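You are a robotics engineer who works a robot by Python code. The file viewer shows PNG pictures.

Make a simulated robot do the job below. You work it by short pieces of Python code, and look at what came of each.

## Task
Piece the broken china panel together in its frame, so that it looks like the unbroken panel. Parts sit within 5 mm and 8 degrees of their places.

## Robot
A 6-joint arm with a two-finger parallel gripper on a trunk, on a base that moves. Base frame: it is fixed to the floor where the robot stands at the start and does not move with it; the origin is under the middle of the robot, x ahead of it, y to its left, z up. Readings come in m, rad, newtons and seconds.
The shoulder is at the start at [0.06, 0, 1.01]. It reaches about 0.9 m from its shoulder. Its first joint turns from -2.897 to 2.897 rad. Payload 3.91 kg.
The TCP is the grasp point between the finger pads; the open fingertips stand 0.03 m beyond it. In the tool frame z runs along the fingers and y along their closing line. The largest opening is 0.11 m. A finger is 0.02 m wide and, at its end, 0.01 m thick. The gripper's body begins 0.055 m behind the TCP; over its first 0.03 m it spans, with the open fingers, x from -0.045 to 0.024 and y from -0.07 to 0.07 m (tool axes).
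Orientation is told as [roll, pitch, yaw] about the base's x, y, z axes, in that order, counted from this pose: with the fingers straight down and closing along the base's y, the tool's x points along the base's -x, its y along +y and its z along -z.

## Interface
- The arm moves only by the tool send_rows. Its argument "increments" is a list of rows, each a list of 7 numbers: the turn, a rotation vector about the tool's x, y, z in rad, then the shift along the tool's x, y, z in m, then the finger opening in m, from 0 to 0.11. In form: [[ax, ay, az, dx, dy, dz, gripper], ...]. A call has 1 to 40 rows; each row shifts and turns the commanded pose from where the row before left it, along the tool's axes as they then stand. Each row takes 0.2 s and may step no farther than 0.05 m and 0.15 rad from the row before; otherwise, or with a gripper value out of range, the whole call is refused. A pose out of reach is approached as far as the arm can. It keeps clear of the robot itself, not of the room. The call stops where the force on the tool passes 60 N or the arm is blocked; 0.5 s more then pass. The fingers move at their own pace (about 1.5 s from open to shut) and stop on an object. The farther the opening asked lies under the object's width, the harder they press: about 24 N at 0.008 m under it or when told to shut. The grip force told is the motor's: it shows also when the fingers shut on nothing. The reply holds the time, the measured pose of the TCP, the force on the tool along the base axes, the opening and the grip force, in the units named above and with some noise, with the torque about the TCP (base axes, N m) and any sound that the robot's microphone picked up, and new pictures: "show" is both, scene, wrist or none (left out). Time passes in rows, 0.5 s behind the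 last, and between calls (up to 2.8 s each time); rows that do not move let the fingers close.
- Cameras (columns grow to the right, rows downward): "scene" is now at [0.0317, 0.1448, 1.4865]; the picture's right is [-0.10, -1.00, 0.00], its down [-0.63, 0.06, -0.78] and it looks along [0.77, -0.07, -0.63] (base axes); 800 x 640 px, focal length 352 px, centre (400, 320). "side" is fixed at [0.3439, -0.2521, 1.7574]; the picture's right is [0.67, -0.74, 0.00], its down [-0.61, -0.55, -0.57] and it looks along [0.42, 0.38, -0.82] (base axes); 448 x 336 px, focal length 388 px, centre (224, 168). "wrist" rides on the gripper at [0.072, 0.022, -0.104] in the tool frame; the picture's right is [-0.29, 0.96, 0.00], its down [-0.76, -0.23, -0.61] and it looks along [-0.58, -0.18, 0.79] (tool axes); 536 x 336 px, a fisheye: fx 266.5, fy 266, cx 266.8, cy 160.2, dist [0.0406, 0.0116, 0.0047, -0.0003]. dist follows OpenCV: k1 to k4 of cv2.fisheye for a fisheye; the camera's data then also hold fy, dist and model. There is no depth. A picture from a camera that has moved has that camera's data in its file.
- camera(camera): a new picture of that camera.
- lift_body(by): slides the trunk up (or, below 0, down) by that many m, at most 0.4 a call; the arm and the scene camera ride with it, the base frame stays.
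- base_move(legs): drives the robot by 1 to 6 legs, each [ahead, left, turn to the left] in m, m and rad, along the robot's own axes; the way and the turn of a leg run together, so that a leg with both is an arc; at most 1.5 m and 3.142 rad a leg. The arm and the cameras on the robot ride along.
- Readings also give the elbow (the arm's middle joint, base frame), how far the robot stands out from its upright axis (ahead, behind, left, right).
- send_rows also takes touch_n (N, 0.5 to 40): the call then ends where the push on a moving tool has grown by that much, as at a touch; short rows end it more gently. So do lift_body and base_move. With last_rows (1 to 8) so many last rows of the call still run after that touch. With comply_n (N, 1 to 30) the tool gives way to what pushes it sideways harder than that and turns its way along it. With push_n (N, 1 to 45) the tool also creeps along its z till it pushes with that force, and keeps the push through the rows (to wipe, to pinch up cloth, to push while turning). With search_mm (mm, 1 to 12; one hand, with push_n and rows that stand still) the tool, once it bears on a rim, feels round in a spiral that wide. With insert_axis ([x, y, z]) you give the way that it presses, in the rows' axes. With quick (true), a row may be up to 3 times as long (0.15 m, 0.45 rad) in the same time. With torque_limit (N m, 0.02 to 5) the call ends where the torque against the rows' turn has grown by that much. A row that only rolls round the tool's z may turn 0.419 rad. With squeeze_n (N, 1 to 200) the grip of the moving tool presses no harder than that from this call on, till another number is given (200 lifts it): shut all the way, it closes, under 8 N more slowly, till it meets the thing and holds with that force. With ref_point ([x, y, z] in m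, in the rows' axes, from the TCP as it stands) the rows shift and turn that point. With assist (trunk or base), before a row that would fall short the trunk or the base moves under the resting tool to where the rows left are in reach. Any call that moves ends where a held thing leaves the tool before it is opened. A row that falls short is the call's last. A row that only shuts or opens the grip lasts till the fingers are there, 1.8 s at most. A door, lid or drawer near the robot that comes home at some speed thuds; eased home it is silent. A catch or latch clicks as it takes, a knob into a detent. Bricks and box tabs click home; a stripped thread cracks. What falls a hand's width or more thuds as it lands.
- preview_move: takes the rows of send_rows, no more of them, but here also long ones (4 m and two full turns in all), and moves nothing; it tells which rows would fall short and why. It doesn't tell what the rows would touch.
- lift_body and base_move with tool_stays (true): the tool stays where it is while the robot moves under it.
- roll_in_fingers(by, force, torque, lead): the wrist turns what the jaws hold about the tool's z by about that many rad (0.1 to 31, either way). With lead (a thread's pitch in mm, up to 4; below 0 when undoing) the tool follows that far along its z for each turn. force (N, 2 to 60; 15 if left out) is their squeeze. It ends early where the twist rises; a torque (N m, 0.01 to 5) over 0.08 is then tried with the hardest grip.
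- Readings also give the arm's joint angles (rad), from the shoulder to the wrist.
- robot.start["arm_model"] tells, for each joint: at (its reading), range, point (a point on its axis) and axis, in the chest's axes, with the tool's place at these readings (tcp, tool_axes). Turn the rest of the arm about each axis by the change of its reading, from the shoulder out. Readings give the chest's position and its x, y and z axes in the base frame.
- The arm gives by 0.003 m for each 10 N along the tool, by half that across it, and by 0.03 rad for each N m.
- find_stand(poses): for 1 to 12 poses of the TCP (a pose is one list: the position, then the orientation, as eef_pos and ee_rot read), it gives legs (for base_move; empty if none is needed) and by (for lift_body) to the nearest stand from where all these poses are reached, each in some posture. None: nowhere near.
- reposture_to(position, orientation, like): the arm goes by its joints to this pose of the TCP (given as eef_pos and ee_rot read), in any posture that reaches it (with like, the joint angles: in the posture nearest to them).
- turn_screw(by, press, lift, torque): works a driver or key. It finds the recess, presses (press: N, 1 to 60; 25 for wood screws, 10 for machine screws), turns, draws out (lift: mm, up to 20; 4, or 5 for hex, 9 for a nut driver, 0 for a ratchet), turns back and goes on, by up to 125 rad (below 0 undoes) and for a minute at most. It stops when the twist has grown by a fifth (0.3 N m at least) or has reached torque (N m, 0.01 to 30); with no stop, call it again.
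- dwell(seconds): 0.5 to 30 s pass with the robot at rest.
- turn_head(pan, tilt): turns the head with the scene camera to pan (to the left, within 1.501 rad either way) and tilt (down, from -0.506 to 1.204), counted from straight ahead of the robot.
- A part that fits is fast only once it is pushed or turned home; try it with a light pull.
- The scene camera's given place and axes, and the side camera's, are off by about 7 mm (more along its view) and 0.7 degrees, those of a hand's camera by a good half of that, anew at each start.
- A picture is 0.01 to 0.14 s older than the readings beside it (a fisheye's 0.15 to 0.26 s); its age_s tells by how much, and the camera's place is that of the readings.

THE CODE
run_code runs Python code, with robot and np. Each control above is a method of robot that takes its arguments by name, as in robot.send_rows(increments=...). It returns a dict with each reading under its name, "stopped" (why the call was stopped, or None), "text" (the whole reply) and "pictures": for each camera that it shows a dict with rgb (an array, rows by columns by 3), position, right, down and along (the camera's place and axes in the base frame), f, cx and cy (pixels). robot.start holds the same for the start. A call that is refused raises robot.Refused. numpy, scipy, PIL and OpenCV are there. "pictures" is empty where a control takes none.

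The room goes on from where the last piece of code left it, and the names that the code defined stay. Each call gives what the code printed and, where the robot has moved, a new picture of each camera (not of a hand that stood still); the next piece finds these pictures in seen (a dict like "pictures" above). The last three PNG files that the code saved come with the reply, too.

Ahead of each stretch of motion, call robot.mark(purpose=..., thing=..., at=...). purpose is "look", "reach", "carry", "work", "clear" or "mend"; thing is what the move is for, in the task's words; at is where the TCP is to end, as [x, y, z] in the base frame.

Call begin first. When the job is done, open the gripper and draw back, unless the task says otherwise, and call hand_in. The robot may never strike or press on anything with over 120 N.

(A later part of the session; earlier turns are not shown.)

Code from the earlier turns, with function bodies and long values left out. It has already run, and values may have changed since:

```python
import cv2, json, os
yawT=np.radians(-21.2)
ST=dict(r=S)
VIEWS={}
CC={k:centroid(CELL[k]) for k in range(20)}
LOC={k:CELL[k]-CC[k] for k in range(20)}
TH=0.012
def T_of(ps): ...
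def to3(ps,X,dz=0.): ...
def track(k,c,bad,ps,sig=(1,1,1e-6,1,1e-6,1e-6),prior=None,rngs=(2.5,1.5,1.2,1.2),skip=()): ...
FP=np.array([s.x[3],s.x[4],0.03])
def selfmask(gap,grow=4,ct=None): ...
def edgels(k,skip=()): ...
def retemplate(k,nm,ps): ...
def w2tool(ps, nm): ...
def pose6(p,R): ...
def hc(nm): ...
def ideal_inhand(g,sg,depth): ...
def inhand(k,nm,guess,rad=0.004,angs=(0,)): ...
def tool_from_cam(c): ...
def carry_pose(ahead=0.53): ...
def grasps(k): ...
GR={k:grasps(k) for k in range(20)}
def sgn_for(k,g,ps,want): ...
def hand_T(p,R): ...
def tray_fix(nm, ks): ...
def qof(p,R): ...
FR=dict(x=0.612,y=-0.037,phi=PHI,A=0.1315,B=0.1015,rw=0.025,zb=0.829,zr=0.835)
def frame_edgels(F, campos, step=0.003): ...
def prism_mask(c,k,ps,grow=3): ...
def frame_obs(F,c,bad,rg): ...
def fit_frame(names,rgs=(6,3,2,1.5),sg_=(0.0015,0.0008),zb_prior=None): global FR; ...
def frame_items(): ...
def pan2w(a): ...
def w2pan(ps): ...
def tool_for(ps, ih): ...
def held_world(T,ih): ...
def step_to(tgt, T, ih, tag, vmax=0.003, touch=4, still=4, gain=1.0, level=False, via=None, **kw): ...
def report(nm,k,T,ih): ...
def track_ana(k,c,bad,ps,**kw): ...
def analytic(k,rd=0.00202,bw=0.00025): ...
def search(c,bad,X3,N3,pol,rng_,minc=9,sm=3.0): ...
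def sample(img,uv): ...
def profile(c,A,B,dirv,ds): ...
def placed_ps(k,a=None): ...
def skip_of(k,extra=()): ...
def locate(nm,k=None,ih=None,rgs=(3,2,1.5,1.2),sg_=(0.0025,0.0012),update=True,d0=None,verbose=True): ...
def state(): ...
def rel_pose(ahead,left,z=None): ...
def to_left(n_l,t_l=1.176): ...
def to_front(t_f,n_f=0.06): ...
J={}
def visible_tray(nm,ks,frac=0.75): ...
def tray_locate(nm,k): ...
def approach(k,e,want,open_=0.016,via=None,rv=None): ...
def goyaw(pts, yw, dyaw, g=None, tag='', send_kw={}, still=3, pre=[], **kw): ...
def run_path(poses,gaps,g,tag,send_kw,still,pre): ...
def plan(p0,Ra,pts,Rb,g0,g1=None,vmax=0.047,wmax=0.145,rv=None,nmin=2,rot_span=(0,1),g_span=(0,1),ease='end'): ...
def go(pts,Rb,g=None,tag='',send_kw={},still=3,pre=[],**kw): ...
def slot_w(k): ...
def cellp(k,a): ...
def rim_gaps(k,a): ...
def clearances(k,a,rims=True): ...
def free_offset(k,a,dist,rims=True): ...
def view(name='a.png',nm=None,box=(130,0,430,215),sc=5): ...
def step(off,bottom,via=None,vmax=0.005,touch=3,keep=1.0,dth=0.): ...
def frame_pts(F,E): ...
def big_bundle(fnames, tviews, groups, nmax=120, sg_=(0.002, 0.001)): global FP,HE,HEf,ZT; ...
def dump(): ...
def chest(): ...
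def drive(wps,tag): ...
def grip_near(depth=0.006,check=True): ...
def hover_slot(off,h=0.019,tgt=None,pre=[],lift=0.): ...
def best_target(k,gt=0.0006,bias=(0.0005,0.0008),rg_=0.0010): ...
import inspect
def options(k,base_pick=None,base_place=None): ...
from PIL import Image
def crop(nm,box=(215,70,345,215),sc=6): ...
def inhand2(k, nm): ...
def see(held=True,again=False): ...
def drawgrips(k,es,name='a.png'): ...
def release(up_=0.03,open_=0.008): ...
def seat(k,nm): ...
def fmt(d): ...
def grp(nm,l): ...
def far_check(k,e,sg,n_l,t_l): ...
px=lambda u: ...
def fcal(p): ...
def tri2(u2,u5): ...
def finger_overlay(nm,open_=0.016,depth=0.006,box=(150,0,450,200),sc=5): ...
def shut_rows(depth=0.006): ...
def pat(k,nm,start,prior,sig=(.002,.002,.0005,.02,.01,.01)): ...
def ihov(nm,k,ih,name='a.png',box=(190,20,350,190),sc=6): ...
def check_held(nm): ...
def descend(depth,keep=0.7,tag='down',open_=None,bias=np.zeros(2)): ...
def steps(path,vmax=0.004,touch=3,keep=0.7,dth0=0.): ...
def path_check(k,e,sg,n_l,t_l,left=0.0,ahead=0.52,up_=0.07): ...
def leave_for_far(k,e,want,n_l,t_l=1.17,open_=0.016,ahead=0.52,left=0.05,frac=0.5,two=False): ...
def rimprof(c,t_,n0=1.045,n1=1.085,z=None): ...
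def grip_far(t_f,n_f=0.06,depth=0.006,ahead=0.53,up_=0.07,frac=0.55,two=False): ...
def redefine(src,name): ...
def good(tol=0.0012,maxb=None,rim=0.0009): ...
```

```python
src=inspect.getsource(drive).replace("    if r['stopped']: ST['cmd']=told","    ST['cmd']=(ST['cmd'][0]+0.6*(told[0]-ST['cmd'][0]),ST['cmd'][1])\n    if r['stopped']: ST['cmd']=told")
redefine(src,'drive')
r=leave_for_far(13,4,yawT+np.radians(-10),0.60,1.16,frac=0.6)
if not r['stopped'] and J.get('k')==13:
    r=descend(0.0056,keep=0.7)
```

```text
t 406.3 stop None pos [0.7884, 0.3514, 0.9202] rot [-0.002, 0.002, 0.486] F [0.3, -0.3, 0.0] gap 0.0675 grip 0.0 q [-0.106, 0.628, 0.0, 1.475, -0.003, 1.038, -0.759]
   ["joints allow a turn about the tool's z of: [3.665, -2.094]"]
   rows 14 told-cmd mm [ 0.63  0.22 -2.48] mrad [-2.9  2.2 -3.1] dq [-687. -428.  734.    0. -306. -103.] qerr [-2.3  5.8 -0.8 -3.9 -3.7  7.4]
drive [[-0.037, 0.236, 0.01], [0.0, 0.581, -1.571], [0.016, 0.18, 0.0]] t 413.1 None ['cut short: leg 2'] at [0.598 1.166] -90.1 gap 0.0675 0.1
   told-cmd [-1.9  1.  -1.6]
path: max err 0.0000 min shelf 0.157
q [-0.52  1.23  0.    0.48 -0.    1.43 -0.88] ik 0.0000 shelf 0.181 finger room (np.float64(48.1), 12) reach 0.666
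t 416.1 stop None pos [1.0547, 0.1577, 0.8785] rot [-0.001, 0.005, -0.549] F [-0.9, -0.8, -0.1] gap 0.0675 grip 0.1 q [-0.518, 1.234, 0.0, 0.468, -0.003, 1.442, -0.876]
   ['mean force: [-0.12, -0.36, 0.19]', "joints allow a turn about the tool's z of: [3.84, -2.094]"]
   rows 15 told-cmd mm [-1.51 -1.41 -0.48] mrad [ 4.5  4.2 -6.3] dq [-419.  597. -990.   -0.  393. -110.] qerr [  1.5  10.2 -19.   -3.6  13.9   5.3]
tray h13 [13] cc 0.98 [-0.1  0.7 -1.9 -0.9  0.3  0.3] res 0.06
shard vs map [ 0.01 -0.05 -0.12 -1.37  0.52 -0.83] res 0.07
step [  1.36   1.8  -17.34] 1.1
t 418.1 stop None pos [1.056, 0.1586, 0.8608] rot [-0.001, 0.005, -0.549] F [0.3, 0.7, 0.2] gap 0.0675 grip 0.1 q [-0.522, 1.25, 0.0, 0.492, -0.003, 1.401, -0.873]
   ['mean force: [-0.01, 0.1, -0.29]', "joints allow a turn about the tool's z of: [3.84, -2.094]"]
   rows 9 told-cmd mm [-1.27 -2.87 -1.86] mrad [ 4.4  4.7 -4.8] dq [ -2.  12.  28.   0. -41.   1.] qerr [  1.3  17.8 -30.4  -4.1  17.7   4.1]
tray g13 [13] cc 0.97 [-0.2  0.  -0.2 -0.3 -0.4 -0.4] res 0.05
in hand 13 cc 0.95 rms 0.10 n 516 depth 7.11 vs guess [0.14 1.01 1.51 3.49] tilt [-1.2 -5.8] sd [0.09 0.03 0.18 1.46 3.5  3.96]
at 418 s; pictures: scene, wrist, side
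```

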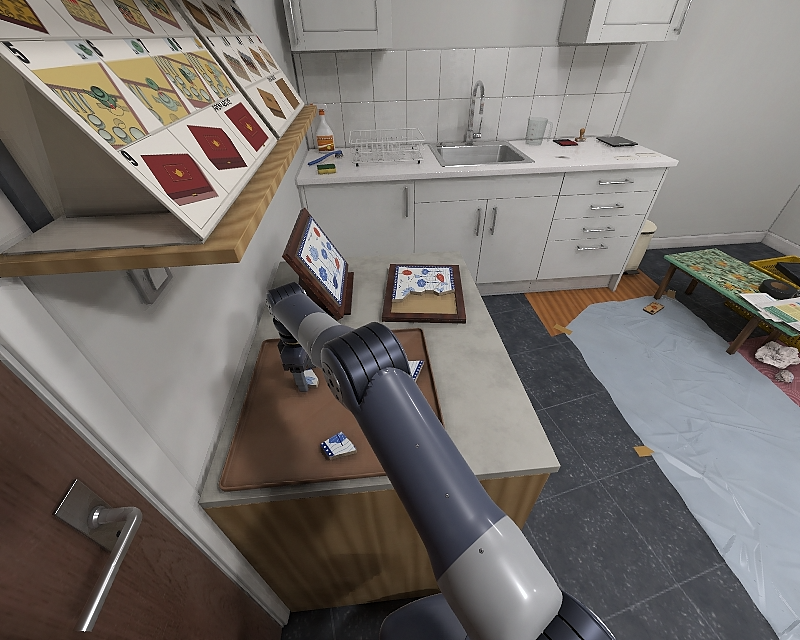

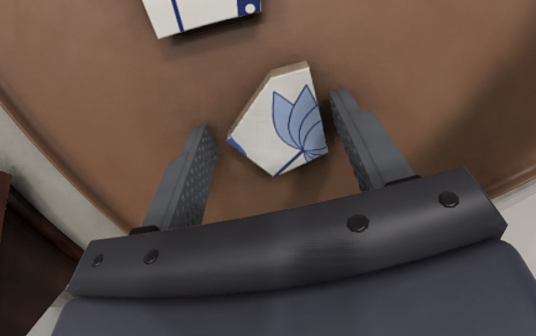

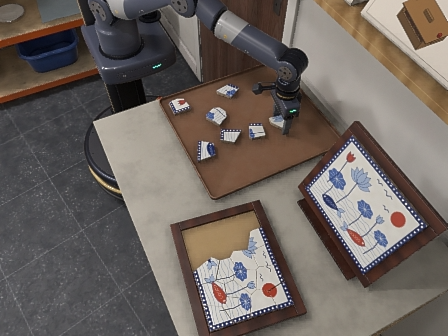

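```python
for k in (6,10,2,12,0,11): options(k,(0.108,0.63,0),(0.108,0.63,0)); print([(g['e'],round(g['mar']*1000,1)) for g in GR[k]])
```

```text
com 1.6 room (np.float64(41.9), 0) over [[8], []]
     sg +1 pick -105 q7  1.87 err 0.0000 | place  132 q7 -3.00 err 0.0453  turn -4.87
     sg -1 pick   75 q7 -1.27 err 0.0000 | place  -48 q7  0.07 err 0.0000  turn 1.35
6 e0 w 72.0 com 3.0 room (np.float64(1.1), 11) over [[4, 19], []]
     sg +1 pick  -21 q7  0.39 err 0.0000 | place -143 q7  1.73 err 0.0000  turn 1.35
     sg -1 pick  159 q7 -2.76 err 0.0000 | place   37 q7 -1.41 err 0.0000  turn 1.35
6 e4 w 57.5 com 16.6 room (np.float64(10.9), 11) over [[], []]
     sg +1 pick -149 q7  2.62 err 0.0000 | place   89 q7 -2.29 err 0.0000  turn -4.91
     sg -1 pick   31 q7 -0.52 err 0.0000 | place  -91 q7  0.85 err 0.0000  turn 1.38
6 e3 w 57.4 com 13.8 room (np.float64(40.6), 2) over [[], [4, 19]]
     sg +1 pick  117 q7 -1.98 err 0.0000 | place   -6 q7 -0.65 err 0.0000  turn 1.33
     sg -1 pick  -63 q7  1.16 err 0.0000 | place  174 q7 -3.00 err 0.4874  turn -4.16
6 e2 w 63.5 com -5.2 room (np.float64(39.1), 0) over [[], [8]]
     sg +1 pick   67 q7 -1.15 err 0.0000 | place  -55 q7  0.21 err 0.0000  turn 1.35
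     sg -1 pick -113 q7  2.00 err 0.0000 | place  125 q7 -2.93 err 0.0000  turn -4.93
6 e6 w 57.9 com -19.4 room (np.float64(39.3), 2) over [[4, 19], []]
     sg +1 pick  -68 q7  1.25 err 0.0000 | place  169 q7 -3.00 err 0.4502  turn -4.25
     sg -1 pick  112 q7 -1.89 err 0.0000 | place  -11 q7 -0.56 err 0.0000  turn 1.33
6 e1 w 58.4 com -25.9 room (np.float64(-0.1), 11) over [[], []]
     sg +1 pick   26 q7 -0.44 err 0.0000 | place  -97 q7  0.96 err 0.0000  turn 1.40
     sg -1 pick -154 q7  2.70 err 0.0000 | place   83 q7 -2.19 err 0.0000  turn -4.88
[(5, np.float64(9.1)), (0, np.float64(6.3)), (4, np.float64(10.0)), (3, np.float64(7.9)), (2, np.float64(-0.5)), (6, np.float64(-3.0)), (1, np.float64(-6.7))]
10 e2 w 68.4 com 6.2 room (np.float64(57.8), 11) over [[8], []]
     sg +1 pick  177 q7 -3.00 err 0.1592 | place -165 q7  2.05 err 0.0000  turn 5.05
     sg -1 pick   -3 q7 -0.12 err 0.0000 | place   15 q7 -1.09 err 0.0000  turn -0.97
10 e0 w 73.3 com -14.0 room (np.float64(39.7), 11) over [[], [8]]
     sg +1 pick  -38 q7  0.47 err 0.0000 | place  -20 q7 -0.50 err 0.0000  turn -0.98
     sg -1 pick  142 q7 -2.67 err 0.0000 | place  160 q7 -3.00 err 0.3674  turn -0.34
10 e1 w 51.1 com -17.3 room (np.float64(45.1), 11) over [[], [8]]
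     sg +1 pick   64 q7 -1.33 err 0.0000 | place   81 q7 -2.26 err 0.0000  turn -0.94
     sg -1 pick -116 q7  1.82 err 0.0000 | place  -99 q7  0.88 err 0.0000  turn -0.94
10 e4 w 77.7 com 7.4 room (np.float64(8.0), 11) over [[], [8]]
     sg +1 pick  -67 q7  0.97 err 0.0000 | place  -49 q7  0.02 err 0.0000  turn -0.95
     sg -1 pick  113 q7 -2.17 err 0.0000 | place  131 q7 -3.00 err 0.0755  turn -0.83
10 e3 w 53.6 com 36.5 room (np.float64(58.1), 11) over [[19, 8], [8]]
     sg +1 pick -109 q7  1.65 err 0.0000 | place  -91 q7  0.72 err 0.0000  turn -0.93
     sg -1 pick   71 q7 -1.49 err 0.0000 | place   89 q7 -2.42 err 0.0000  turn -0.93
[(2, np.float64(10.0)), (0, np.float64(10.0)), (1, np.float64(10.0)), (4, np.float64(-5.9)), (3, np.float64(-15.8))]
2 e2 w 51.4 com 10.0 room (np.float64(42.1), 6) over [[], []]
     sg +1 pick  127 q7 -2.06 err 0.0000 | place  174 q7 -3.00 err 0.4211  turn -0.95
     sg -1 pick  -53 q7  1.09 err 0.0000 | place   -6 q7 -0.60 err 0.0000  turn -1.68
2 e0 w 51.3 com -11.3 room (np.float64(47.8), 6) over [[], []]
     sg +1 pick   10 q7 -0.04 err 0.0000 | place   57 q7 -1.71 err 0.0000  turn -1.68
     sg -1 pick -170 q7  3.00 err 0.0867 | place -123 q7  1.43 err 0.0000  turn -1.57
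2 e1 w 75.5 com -0.4 room (np.float64(51.6), 6) over [[], []]
     sg +1 pick   83 q7 -1.31 err 0.0000 | place  131 q7 -2.97 err 0.0000  turn -1.66
     sg -1 pick  -97 q7  1.83 err 0.0000 | place  -49 q7  0.17 err 0.0000  turn -1.66
2 e3 w 55.8 com 23.8 room (np.float64(48.6), 6) over [[], []]
     sg +1 pick -150 q7  2.75 err 0.0000 | place -102 q7  1.05 err 0.0000  turn -1.70
     sg -1 pick   30 q7 -0.39 err 0.0000 | place   78 q7 -2.09 err 0.0000  turn -1.70
2 e4 w 52.4 com -29.2 room (np.float64(51.4), 6) over [[], []]
     sg +1 pick  -56 q7  1.17 err 0.0000 | place   -9 q7 -0.56 err 0.0000  turn -1.73
     sg -1 pick  124 q7 -1.98 err 0.0000 | place  171 q7 -3.00 err 0.3950  turn -1.03
[(2, np.float64(10.0)), (0, np.float64(10.0)), (1, np.float64(-7.8)), (3, np.float64(-2.8)), (4, np.float64(-17.7))]
12 e2 w 56.6 com 13.4 room (np.float64(22.5), 11) over [[], []]
     sg +1 pick  169 q7 -3.00 err 0.0587 | place -176 q7  2.42 err 0.0000  turn 5.42
     sg -1 pick  -11 q7  0.07 err 0.0000 | place    4 q7 -0.72 err 0.0000  turn -0.79
12 e3 w 48.5 com 18.7 room (np.float64(11.6), 11) over [[], []]
     sg +1 pick -105 q7  1.67 err 0.0000 | place  -90 q7  0.89 err 0.0000  turn -0.78
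     sg -1 pick   75 q7 -1.47 err 0.0000 | place   90 q7 -2.25 err 0.0000  turn -0.78
12 e0 w 48.5 com -18.7 room (np.float64(9.3), 11) over [[], []]
     sg +1 pick   63 q7 -1.26 err 0.0000 | place   78 q7 -2.03 err 0.0000  turn -0.78
     sg -1 pick -117 q7  1.89 err 0.0000 | place -102 q7  1.11 err 0.0000  turn -0.78
12 e4 w 57.1 com -16.1 room (np.float64(24.9), 11) over [[], []]
     sg +1 pick  -24 q7  0.29 err 0.0000 | place   -9 q7 -0.51 err 0.0000  turn -0.80
     sg -1 pick  156 q7 -2.86 err 0.0000 | place  171 q7 -3.00 err 0.4086  turn -0.15
12 e1 w 64.3 com 5.8 room (np.float64(9.4), 13) over [[], []]
     sg +1 pick  109 q7 -2.04 err 0.0000 | place  125 q7 -2.82 err 0.0000  turn -0.78
     sg -1 pick  -71 q7  1.10 err 0.0000 | place  -55 q7  0.32 err 0.0000  turn -0.78
[(2, np.float64(8.7)), (3, np.float64(5.4)), (0, np.float64(5.1)), (4, np.float64(3.7)), (1, np.float64(-8.0))]
0 e3 w 56.4 com -6.4 room (np.float64(54.2), 6) over [[], [1]]
     sg +1 pick  179 q7 -2.91 err 0.0000 | place   -9 q7 -0.46 err 0.0000  turn 2.45
     sg -1 pick   -1 q7  0.23 err 0.0000 | place  171 q7 -3.00 err 0.4207  turn -3.23
0 e4 w 56.0 com 22.2 room (np.float64(49.6), 6) over [[], []]
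     sg +1 pick  -82 q7  1.61 err 0.0000 | place   90 q7 -2.15 err 0.0000  turn -3.75
     sg -1 pick   98 q7 -1.53 err 0.0000 | place  -90 q7  0.99 err 0.0000  turn 2.53
0 e0 w 65.0 com -9.8 room (np.float64(88.6), 10) over [[1], []]
     sg +1 pick  -28 q7  0.71 err 0.0000 | place  144 q7 -3.00 err 0.0938  turn -3.71
     sg -1 pick  152 q7 -2.43 err 0.0000 | place  -36 q7  0.02 err 0.0000  turn 2.45
0 e2 w 56.7 com -26.4 room (np.float64(39.4), 6) over [[], []]
     sg +1 pick   89 q7 -1.39 err 0.0000 | place  -99 q7  1.15 err 0.0000  turn 2.54
     sg -1 pick  -91 q7  1.75 err 0.0000 | place   81 q7 -1.99 err 0.0000  turn -3.74
0 e1 w 58.1 com 28.6 room (np.float64(36.0), 6) over [[], []]
     sg +1 pick    3 q7  0.15 err 0.0000 | place  175 q7 -3.00 err 0.4559  turn -3.15
     sg -1 pick -177 q7  3.00 err 0.1892 | place   -5 q7 -0.55 err 0.0000  turn -3.56
[(3, np.float64(10.0)), (4, np.float64(8.7)), (0, np.float64(-3.5)), (2, np.float64(0.0)), (1, np.float64(-20.0))]
11 e2 w 57.8 com -8.1 room (np.float64(4.9), 6) over [[], []]
     sg +1 pick -142 q7  2.37 err 0.0000 | place -123 q7  1.42 err 0.0000  turn -0.95
     sg -1 pick   38 q7 -0.77 err 0.0000 | place   57 q7 -1.72 err 0.0000  turn -0.95
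11 e3 w 48.6 com 14.2 room (np.float64(32.0), 6) over [[], []]
     sg +1 pick  -28 q7  0.36 err 0.0000 | place   -9 q7 -0.57 err 0.0000  turn -0.92
     sg -1 pick  152 q7 -2.79 err 0.0000 | place  171 q7 -3.00 err 0.3920  turn -0.22
11 e0 w 63.2 com 20.9 room (np.float64(5.7), 12) over [[], []]
     sg +1 pick   62 q7 -1.17 err 0.0000 | place   81 q7 -2.11 err 0.0000  turn -0.93
     sg -1 pick -118 q7  1.97 err 0.0000 | place  -99 q7  1.04 err 0.0000  turn -0.93
11 e1 w 51.8 com -31.0 room (np.float64(10.3), 12) over [[], []]
     sg +1 pick  141 q7 -2.60 err 0.0000 | place  160 q7 -3.00 err 0.3001  turn -0.40
     sg -1 pick  -39 q7  0.54 err 0.0000 | place  -20 q7 -0.36 err 0.0000  turn -0.90
[(2, np.float64(10.0)), (3, np.float64(10.0)), (0, np.float64(0.0)), (1, np.float64(-11.7))]
at 418 s; pictures: none, as the robot has not moved
```

```python
ok=grip_far(0.63,0.108,0.007,frac=0.55,two=True); print(ok)
if ok:
    tg=best_target(13); off=free_offset(13,tg,0.005,rims=False); print(off)
    r=hover_slot(off,h=0.019,tgt=tg,lift=0); view()
```

```text
turn -113.2841804415675
t 424.4 stop None pos [0.7874, 0.3755, 0.9216] rot [-0.008, 0.0, -2.526] F [0.2, -0.4, -1.4] gap 0.051 grip 24.3 q [-0.005, 0.642, 0.0, 1.443, -0.005, 1.059, 0.592]
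   ["joints allow a turn about the tool's z of: [2.269, -3.491]"]
   rows 26 told-cmd mm [ 0.3  -1.52 -0.63] mrad [ 5.9  4.  -5.6] dq [ 522. -598.  936.   -0. -338. 1456.] qerr [-4.3  5.8 -7.6 -6.7  5.9 13.2]
in hand 13 cc 0.56 rms 0.14 n 440 depth 7.25 vs guess [-0.16 -0.22  0.14  3.58] tilt [-9.6  3.6] sd [0.14 0.05 0.28 2.15 5.96 5.81]
  by pattern: depth 7.05 minus outline fit [ 0.15 -0.03 -0.2  -2.26 10.   -9.67] res 0.11 0.10
drive [[-0.01, -0.179, 0.002], [0.0, -0.581, 1.571]] t 429.7 None ['cut short: leg 2'] at [0.056 0.801] 2.0 gap 0.051 24.0
   told-cmd [1.5 1.7 0.6]
drive [[0.049, -0.172, -0.035]] t 431.2 None [] at [0.108 0.632] -0.2 gap 0.051 24.1
   told-cmd [ 1.2  1.3 -1.9]
True
[-0.00456773 -0.00203368]
target [ 1.5  1.1 -0.7] {15: 10.0, 4: 0.6, 1: 0.5} hover {4: 4.7, 1: 4.4}
t 436.7 stop None pos [0.6687, 0.0, 0.8877] rot [0.001, -0.003, -2.571] F [0.0, 0.9, -0.4] gap 0.051 grip 24.3 q [0.702, 0.998, 0.0, 0.908, -0.003, 1.234, 1.497]
   ['mean force: [-0.03, 0.04, -0.56]', "joints allow a turn about the tool's z of: [1.396, -4.363]"]
   rows 24 told-cmd mm [-1.94 -0.86  1.95] mrad [-3.3  2.6 -5.1] dq [ 709.  361. -545.    1.  184.  908.] qerr [ 2.2 -3.9  1.3 -4.1  1.   4.2]
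in hand change [-0.71  0.19 -0.84  4.57 -4.64  7.84] res 0.10/0.33 n 233 depth 6.31
locate s13_0 [-0.1  2.5  0.7 -0.   0.1  0.6] sd [0.22 0.3  0.08] frame pts 190 shards [16, 15, 4, 19, 8, 1] res 0.07  19 moved [-0.3, 0.2, -2.5] (sd 0.16 n 152) 8 moved [-0.1, 0.4, 0.7] (sd 0.17 n 96)
held-target [-2.72 -2.93  0.41] bottom 19.7 tips 25.4 gaps {4: 2.6, 1: 4.4} true-told [-0.4 -0.4 -0.4] lean [6. 2.]
at 437 s; pictures: scene, wrist, side, a.png
```

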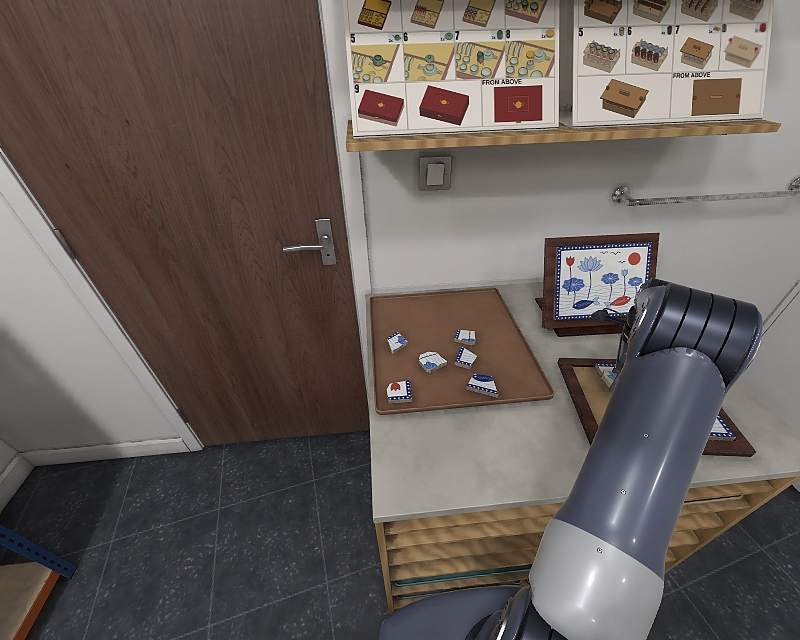

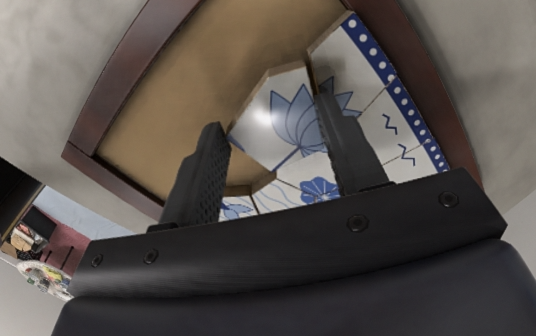

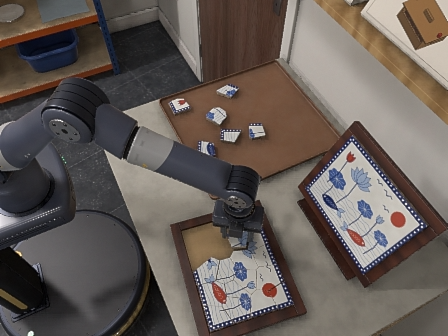

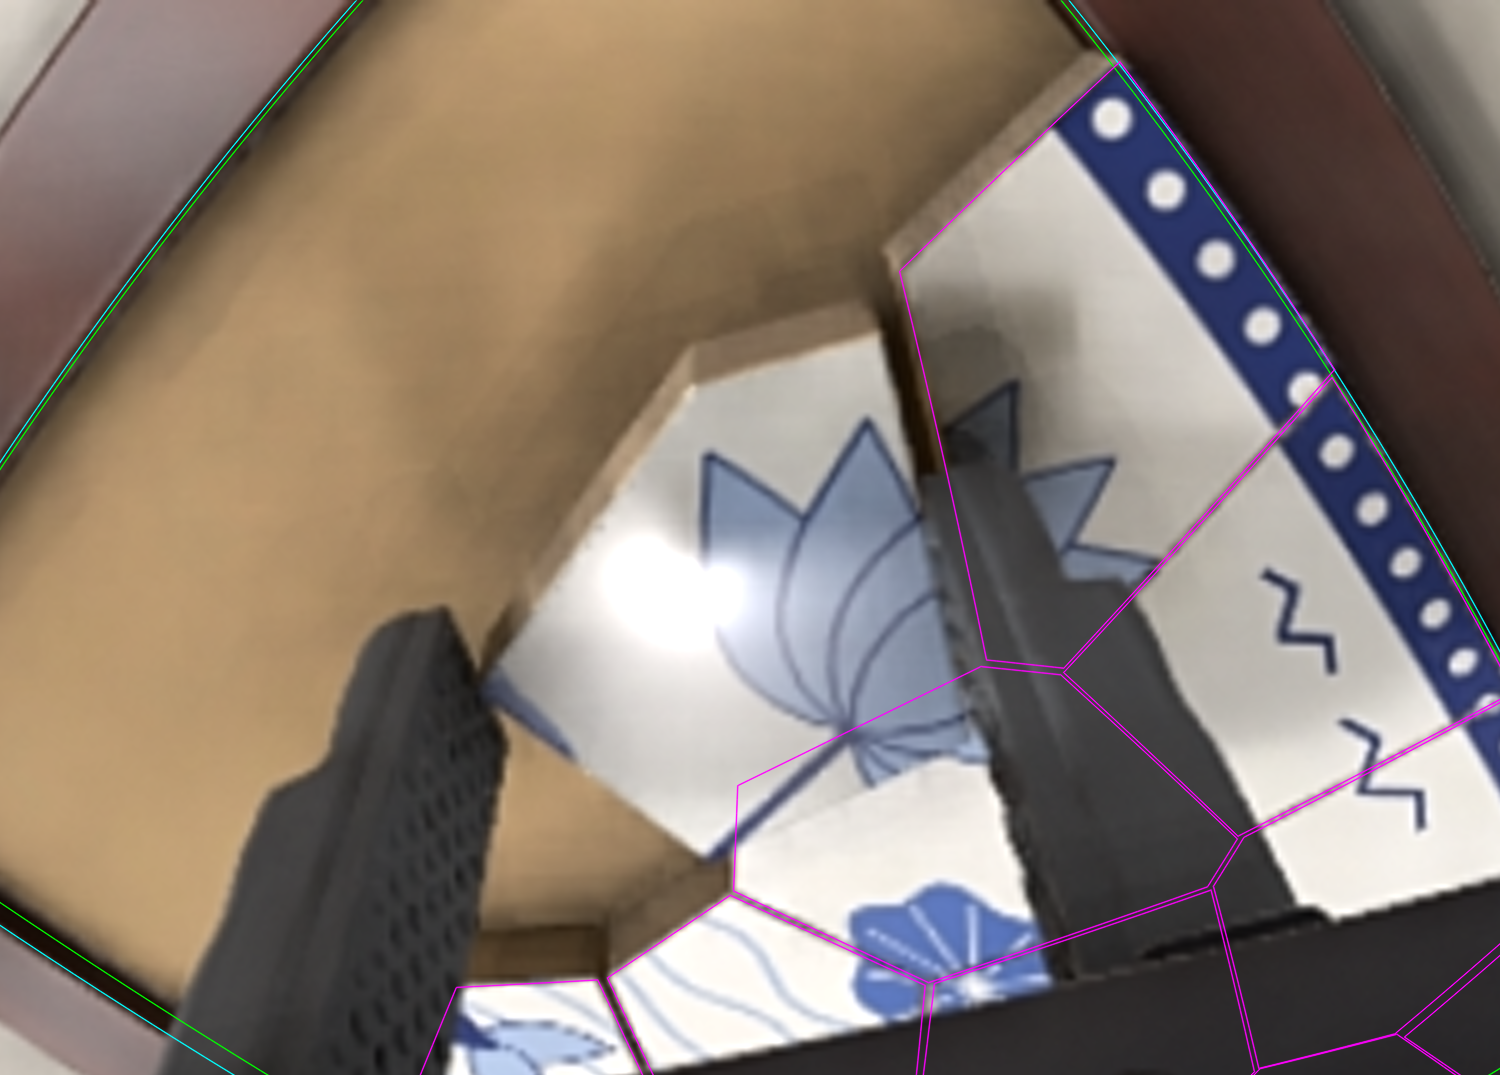

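```python
bx=(220,50,340,185)
Image.fromarray(np.hstack([crop('l13',bx,7),crop('s13_0',bx,7)])).save('a.png')
def pat2(k,nm,start,prior,sig,rngs):
    return track(k,hc(nm),selfmask(VIEWS[nm]['gap'],2)|glare(nm),start,sig=sig,prior=prior,skip=tuple(range(len(LOC[k]))),rngs=rngs)
def glare(nm): return cv2.dilate((VIEWS[nm]['rgb'].min(2)>245).astype(np.uint8),np.ones((9,9),np.uint8))>0
ih0=J['ih0']; sig=(.001,.001,.0006,.01,.012,.012)
pA,iA=pat2(13,'l13',ih0,ih0,sig,(1.5,1.2,1.2))
for rn in ((1.5,1.2,1.2),(3,2.5,2,1.5,1.2,1.2)):
    pB,iB=pat2(13,'s13_0',ih0,ih0,sig,rn); print(np.round((pB-pA)*1000,2),iB['rms'],iB['n'])
```

```text
[-0.73  0.18 -0.8   4.25 -4.59  7.81] 0.329934484215609 226
[ -1.31   0.26  -1.59 -10.14   3.35  39.87] 0.15665596822443495 345
at 437 s; pictures: a.png
```

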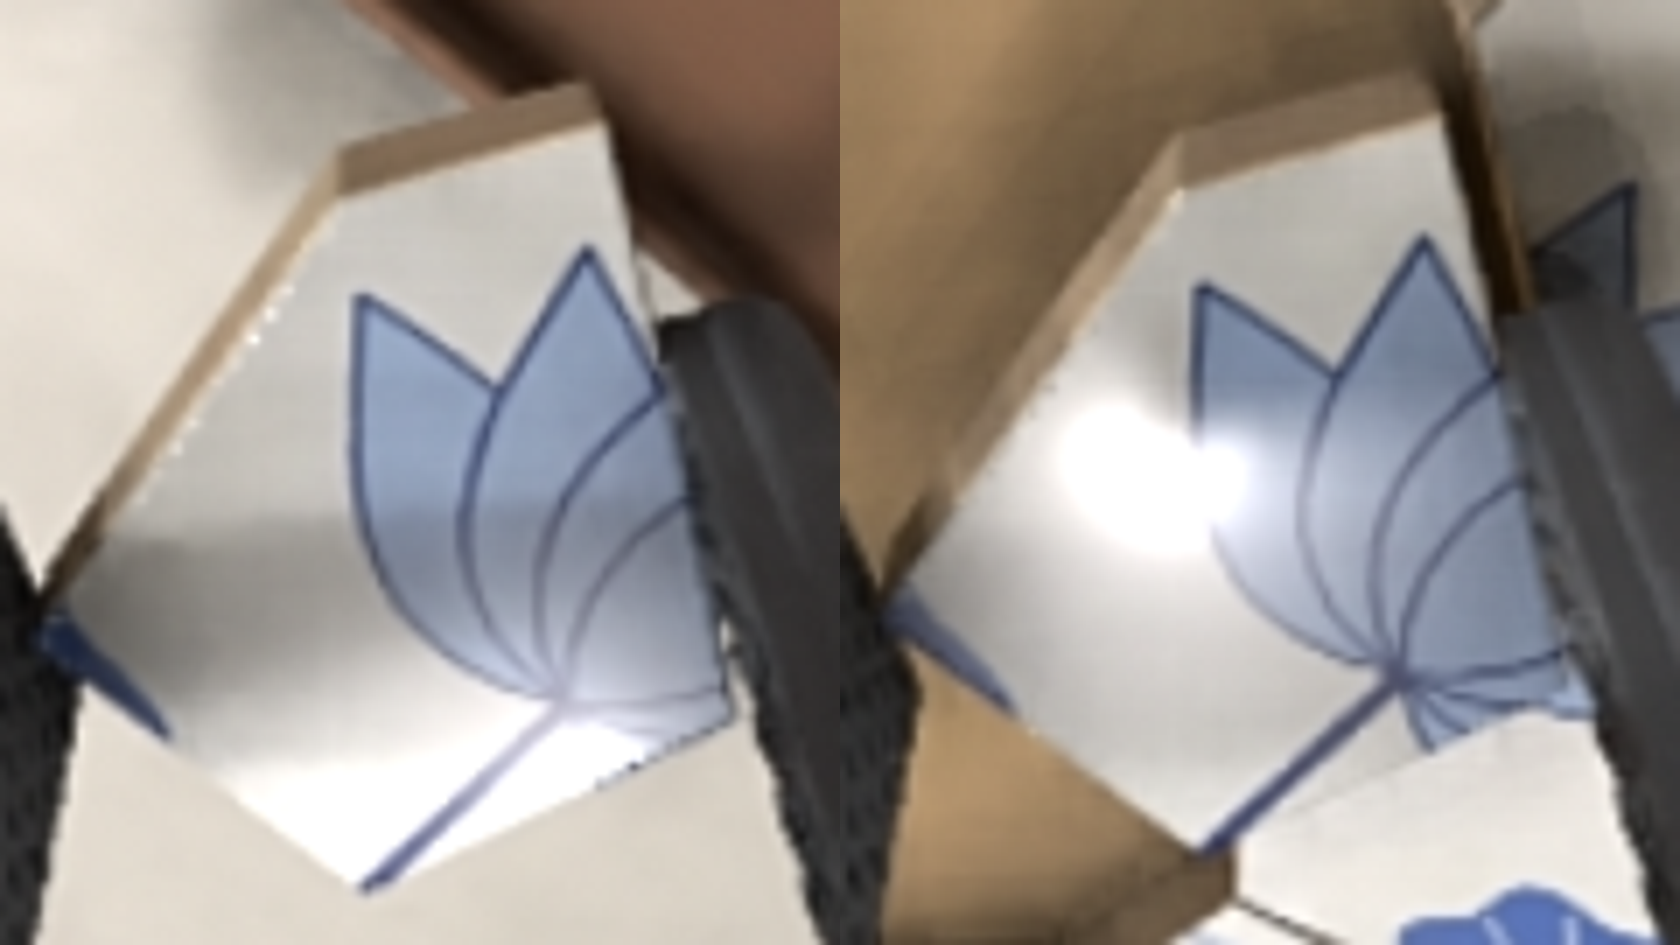

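```python
sig=(.005,.002,.004,.02,.02,.2)
st=pB.copy()
for it in range(2):
    st,inf=pat2(13,'s13_0',st,ih0,sig,(2.5,2,1.5,1.2,1.2)); print(np.round((st-ih0)*1000,2),inf['rms'],inf['n'],np.round(inf['sd']*1000,2))
pA2,iA=pat2(13,'l13',ih0,ih0,sig,(1.5,1.2,1.2)); print(np.round((pA2-ih0)*1000,2),iA['rms'])
p3,inf=track(13,hc('s13_0'),selfmask(VIEWS['s13_0']['gap'],2)|glare('s13_0'),st,sig=sig,prior=ih0,rngs=(1.5,1.2,1.2),skip=skip_of(13)); print(np.round((p3-ih0)*1000,2),inf['rms'],inf['n'],np.round(inf['sd']*1000,2))
ihov('s13_0',13,p3,box=(200,40,350,190))
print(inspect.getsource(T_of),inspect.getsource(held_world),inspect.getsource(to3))
V=to3(p3,LOC[13]); print(np.round(V*1000,1)); print(J['g'])
```

```text
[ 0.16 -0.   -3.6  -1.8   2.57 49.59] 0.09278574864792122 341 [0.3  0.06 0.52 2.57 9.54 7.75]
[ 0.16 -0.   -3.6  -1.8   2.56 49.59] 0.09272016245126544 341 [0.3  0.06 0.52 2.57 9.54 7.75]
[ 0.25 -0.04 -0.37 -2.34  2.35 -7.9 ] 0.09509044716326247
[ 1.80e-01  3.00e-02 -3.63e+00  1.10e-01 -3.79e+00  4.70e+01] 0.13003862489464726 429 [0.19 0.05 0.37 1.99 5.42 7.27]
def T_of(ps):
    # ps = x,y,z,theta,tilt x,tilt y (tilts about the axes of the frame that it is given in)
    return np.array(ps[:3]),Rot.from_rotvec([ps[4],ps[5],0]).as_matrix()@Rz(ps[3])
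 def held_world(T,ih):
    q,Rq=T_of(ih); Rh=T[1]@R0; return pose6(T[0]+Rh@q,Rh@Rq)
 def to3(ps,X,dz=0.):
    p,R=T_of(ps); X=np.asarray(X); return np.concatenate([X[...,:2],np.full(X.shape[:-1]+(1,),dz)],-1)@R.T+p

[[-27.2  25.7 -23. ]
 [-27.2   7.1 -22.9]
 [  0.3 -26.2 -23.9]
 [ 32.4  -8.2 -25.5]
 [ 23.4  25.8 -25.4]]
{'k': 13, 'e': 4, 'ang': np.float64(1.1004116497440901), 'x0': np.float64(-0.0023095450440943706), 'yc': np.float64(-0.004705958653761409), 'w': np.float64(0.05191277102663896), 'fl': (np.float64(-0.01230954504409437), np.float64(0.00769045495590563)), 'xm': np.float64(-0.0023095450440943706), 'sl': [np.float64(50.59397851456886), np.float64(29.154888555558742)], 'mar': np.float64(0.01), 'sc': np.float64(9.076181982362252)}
at 437 s; pictures: a.png
```

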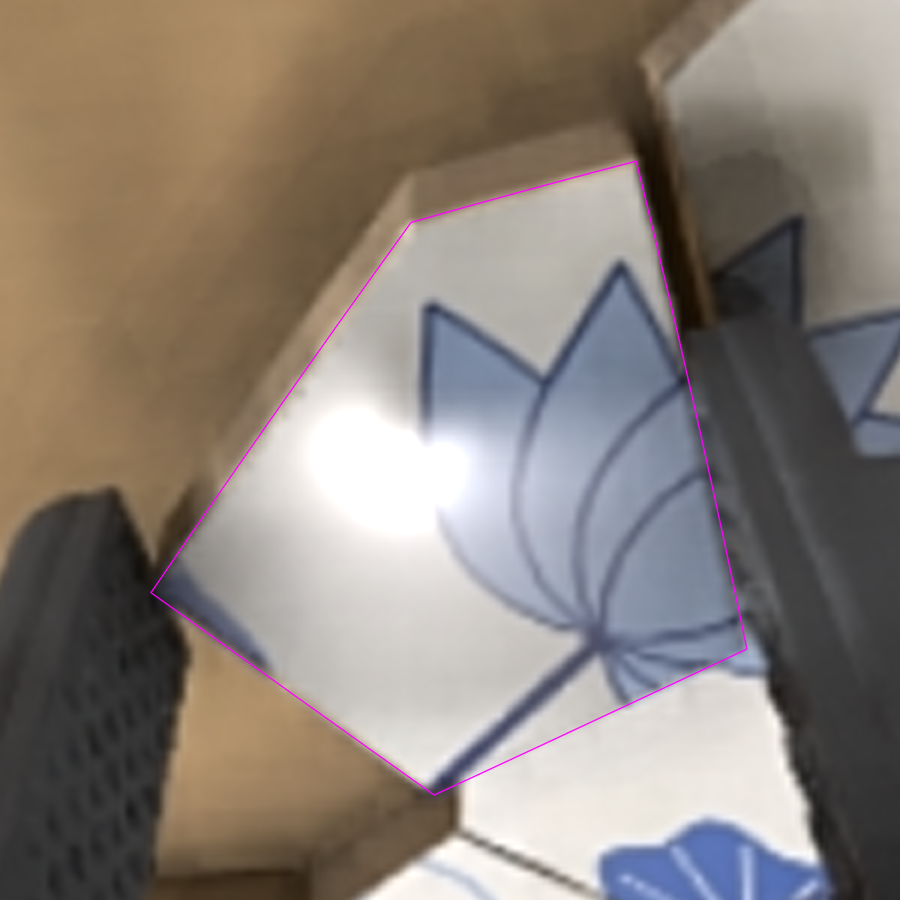

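```python
J['ih0']=(st+p3)/2; J['nm0']='s13_0'; J['ih']=J['ih0'].copy()
def inhand2(k,nm):
    sk=tuple(range(len(LOC[k]))); ih0=J['ih0']; sig=(.001,.001,.0006,.01,.012,.012); out=[]
    for n_ in (J['nm0'],nm):
        p2,inf=pat2(k,n_,ih0,ih0,sig,(1.5,1.2,1.2)); out.append((p2,inf))
    if out[1][1]['rms']>1.5*out[0][1]['rms']+0.02 or out[1][1]['n']<0.75*out[0][1]['n']:
        print('  !! in-hand pose changed: loose fit'); sig=(.005,.002,.004,.02,.02,.2); out=[]
        for n_ in (J['nm0'],nm):
            p2,inf=pat2(k,n_,ih0,ih0,sig,(4,3,2.5,2,1.5,1.2,1.2)); out.append((p2,inf))
    d=out[1][0]-out[0][0]; inf=out[1][1]
    print('in hand change',np.round(d*1000,2),'res %.2f/%.2f n %d'%(out[0][1]['rms'],inf['rms'],inf['n']),'depth %.2f'%((ih0[2]+d[2]+FP[2])*1000))
    return ih0+d
see(again=True)
J['tgt']=best_target(13); print(np.round((J['tgt']-np.r_[CC[13],0])*1000,1),fmt(clearances(13,J['tgt'])))
b0=(J['a'][3]-TH)*1000-((J['T'][0][2]-FP[2]-FR['zb'])*1000-14.0); print('bottom at tips 14:',b0)
r=steps([((-3.2,-2.2),b0+5),((-2.6,-1.8),b0),((-0.3,-0.2),b0)])
```

```text
in hand change [0. 0. 0. 0. 0. 0.] res 0.09/0.09 n 342 depth 3.54
locate s13_0 [-0.   2.5  0.7 -0.   0.1  0.6] sd [0.21 0.3  0.07] frame pts 190 shards [16, 15, 4, 19, 8, 1] res 0.07 
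held-target [-2.01 -3.46 -4.97] bottom 16.9 tips 25.4 gaps {4: 1.7, 1: 4.6} true-told [-0.4 -0.4 -0.4] lean [ 24. -35.]
[ 1.5  1.2 -0.6] {15: 9.9, 4: 0.6, 1: 0.5}
bottom at tips 14: 5.564419006632626
step mm [  1.49  -3.39 -10.78] mrad 3.5
t 438.7 stop None pos [0.6696, -0.0034, 0.8795] rot [0.001, -0.003, -2.571] F [-0.4, 0.0, -0.9] gap 0.051 grip 24.2 q [0.703, 1.019, 0.0, 0.892, -0.003, 1.227, 1.496]
   ['mean force: [-0.14, -0.2, -0.81]', "joints allow a turn about the tool's z of: [1.396, -4.363]"]
   rows 9 told-cmd mm [-2.47  0.36  3.05] mrad [-4.5  1.2 -8.2] dq [  1.  25. -13.  -0. -12.  -4.] qerr [  2.2 -10.3  10.2  -3.4  -3.4   7.2]
in hand change [ 0.01  0.   -0.03 -0.01 -0.11 -0.1 ] res 0.09/0.09 n 352 depth 3.51
locate s13_1 [-0.5  1.2  0.1  0.4  0.2 -0.8] sd [0.2  0.29 0.07] frame pts 189 shards [16, 15, 4, 19, 8, 1] res 0.08 
held-target [-0.87 -0.93 -4.98] bottom 8.4 tips 16.9 gaps {15: 11.3, 4: 1.1, 1: 1.8} true-told [ 0.4 -0.5  0.8] lean [ 24. -35.]
at 439 s; pictures: scene, wrist, side
```

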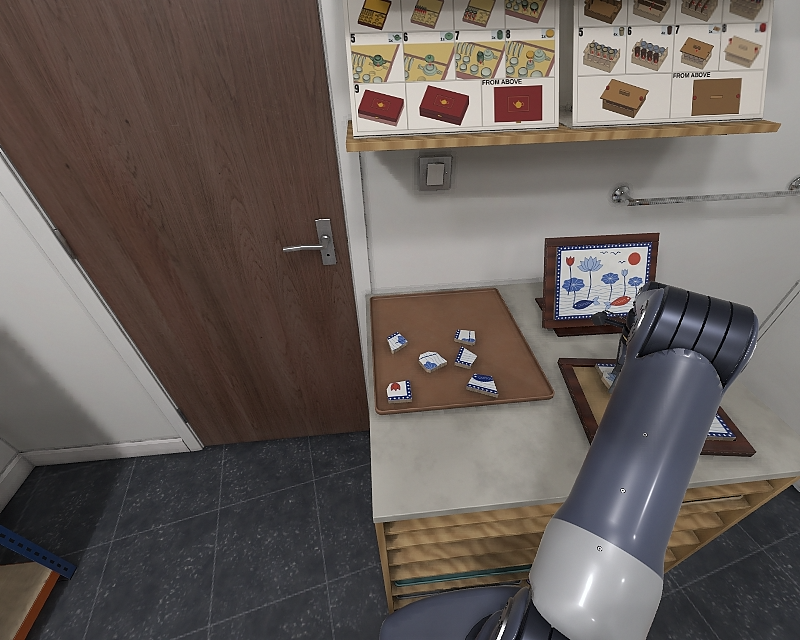

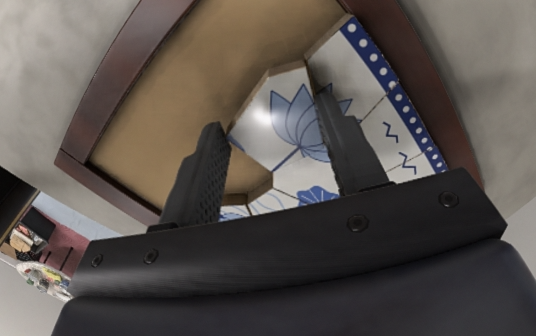

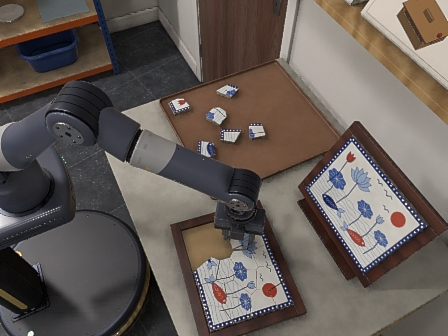

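```python
r=steps([((-0.4,0.0),6.2)],keep=1.0,vmax=0.002)
if good(tol=0.0013,maxb=0.008): r=release(); view(); dump()
```

```text
step mm [ 0.55 -0.88 -2.25] mrad 5.0
t 440.1 stop None pos [0.6693, -0.0033, 0.8776] rot [0.0, -0.003, -2.563] F [-0.6, 0.2, -0.3] gap 0.051 grip 23.9 q [0.703, 1.023, 0.0, 0.892, -0.003, 1.225, 1.487]
   ['mean force: [0.04, 0.06, -0.89]', "joints allow a turn about the tool's z of: [1.396, -4.363]"]
   rows 6 told-cmd mm [-3.95  0.27  3.82] mrad [-4.9  1.3 -4.5] dq [-0.  6. -4. -0. -2. -5.] qerr [  4.4 -13.2  13.6  -3.7  -4.    1.4]
in hand change [ 0.02  0.   -0.03 -0.06 -0.21 -0.1 ] res 0.09/0.09 n 350 depth 3.50
locate s13_2 [-0.8 -0.2 -0.9  0.  -0.8 -0.7] sd [0.19 0.29 0.07] frame pts 194 shards [16, 15, 4, 19, 8, 1] res 0.08 
held-target [-0.55 -1.16  3.68] bottom 6.3 tips 14.8 gaps {15: 11.1, 4: 0.8, 1: 1.8} true-told [1.  0.3 0.1] lean [ 26. -34.]
t 442.1 stop None pos [0.671, -0.0043, 0.9083] rot [0.0, -0.003, -2.563] F [-0.3, 0.4, 0.1] gap 0.0598 grip 0.0 q [0.7, 0.988, 0.0, 0.862, -0.003, 1.292, 1.489]
   ['mean force: [-0.02, -0.16, -0.13]', "joints allow a turn about the tool's z of: [1.396, -4.363]"]
   rows 8 told-cmd mm [-2.76  0.64  4.93] mrad [-1.8  3.8 -2.4] dq [ -0. -38. -23.   0.  61.  -0.] qerr [  2.1 -11.2   5.7  -4.4   5.6   1.5]
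locate r13 [ 0.3  0.9  2.2  0.1 -1.1 -0.8] sd [0.27 0.35 0.09] frame pts 163 shards [16, 15, 5, 4, 19, 8, 1, 13] res 0.07  13 moved [-0.9, 0.7, -5.9] (sd 0.11 n 220)
seat: height -0.65 tilt [ -4. -12.] sd [0.4 8.8 7. ] res 0.11 n 442
seat: height -0.52 tilt [-8. -2.] sd [ 0.6 11.3 13.6] res 0.12 n 349
gaps {15: 11.5, 4: 1.9, 1: 1.7}
laid: {3: [1.7, 1.1, 1.9], 9: [-0.2, 1.3, -5.3], 14: [-0.1, 1.2, -4.6], 16: [0.4, 0.7, 1.7], 7: [0.6, 1.8, -8.4], 15: [0.8, -0.2, -3.2], 5: [0.6, 1.0, -8.5], 4: [0.8, 0.4, 1.3], 19: [0.8, 0.9, 1.1], 17: [0.7, 1.2, -12.2], 8: [0.4, 0.4, -0.0], 18: [-0.1, 0.9, -12.5], 1: [1.3, 0.8, -2.8], 13: [0.0, 0.7, -2.9]}
at 442 s; pictures: scene, wrist, side, a.png
```

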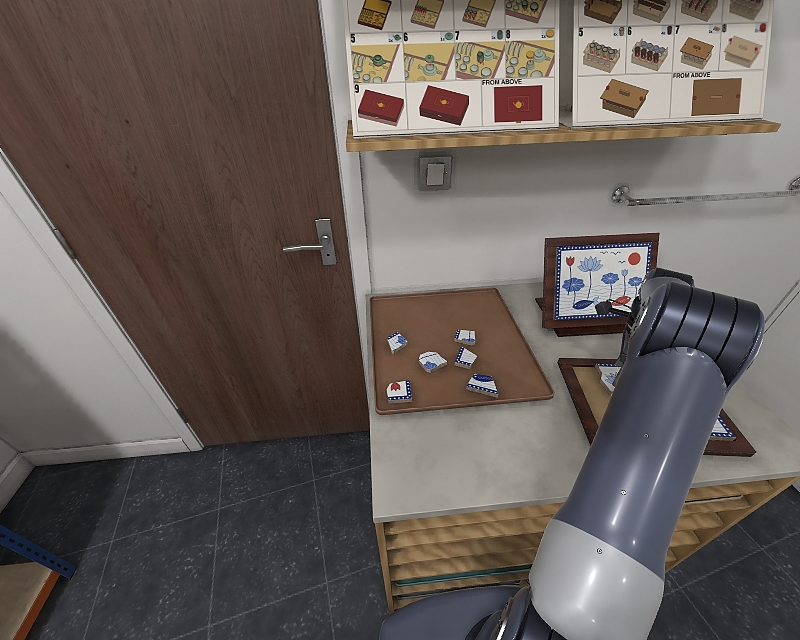

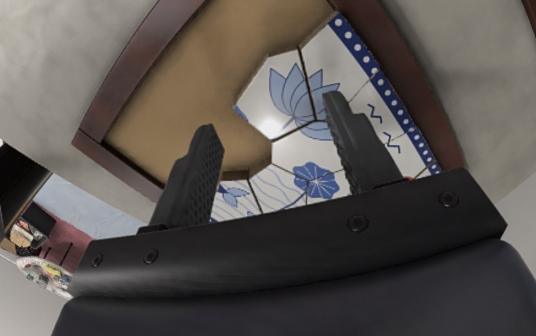

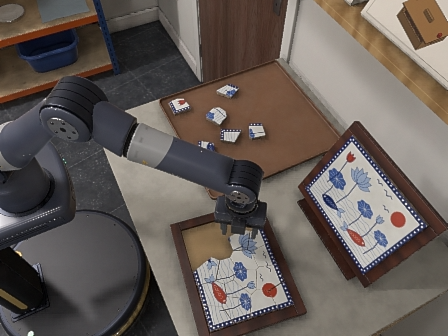

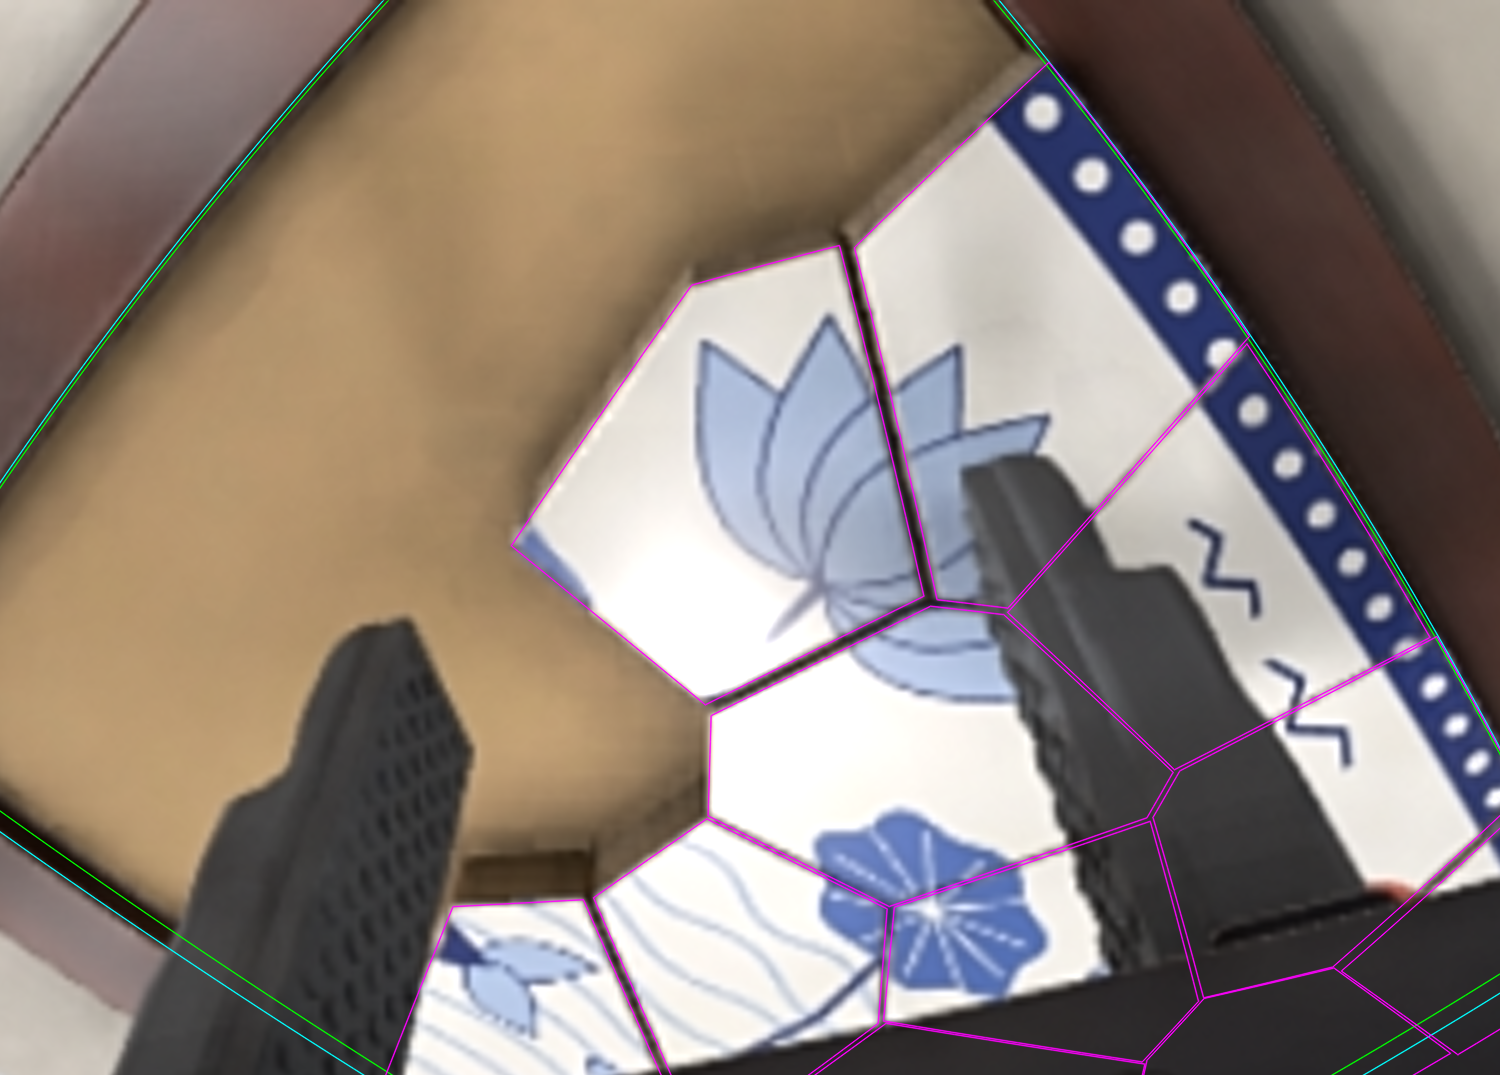

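```python
ST['cmd']=(ST['cmd'][0]+np.array([-2.2,0.2,2.8])/1000,ST['cmd'][1])
drawgrips(6,[5,0,3],'a.png'); drawgrips(10,[2,0,1],'b.png')
r=approach(6,5,yawT+np.radians(75))
if not r['stopped']:
    r=descend(0.0058,keep=0.7)
```

```text
q [-0.03  1.    0.    0.94 -0.    1.2  -1.28] ik 0.0000 shelf 0.251 finger room (np.float64(41.9), 0) reach 0.596
Traceback (most recent call last):
  File "code150", line 3, in <module>
    r=approach(6,5,yawT+np.radians(75))
  File "code58", line 24, in approach
    r=goyaw((via or [])+[np.r_[pxy,ZC+0.005],p],yw,rv[2],g=round(g['w']+open_,4),tag='hover%d'%k,rot_span=(0,0.85),still=4)
  File "code58", line 33, in goyaw
    return run_path(poses,gaps,g,tag,send_kw,still,pre)
  File "code58", line 38, in run_path
    assert len(rows)<=40,len(rows)
           ^^^^^^^^^^^^^
AssertionError: 47
at 442 s; pictures: a.png, b.png
```

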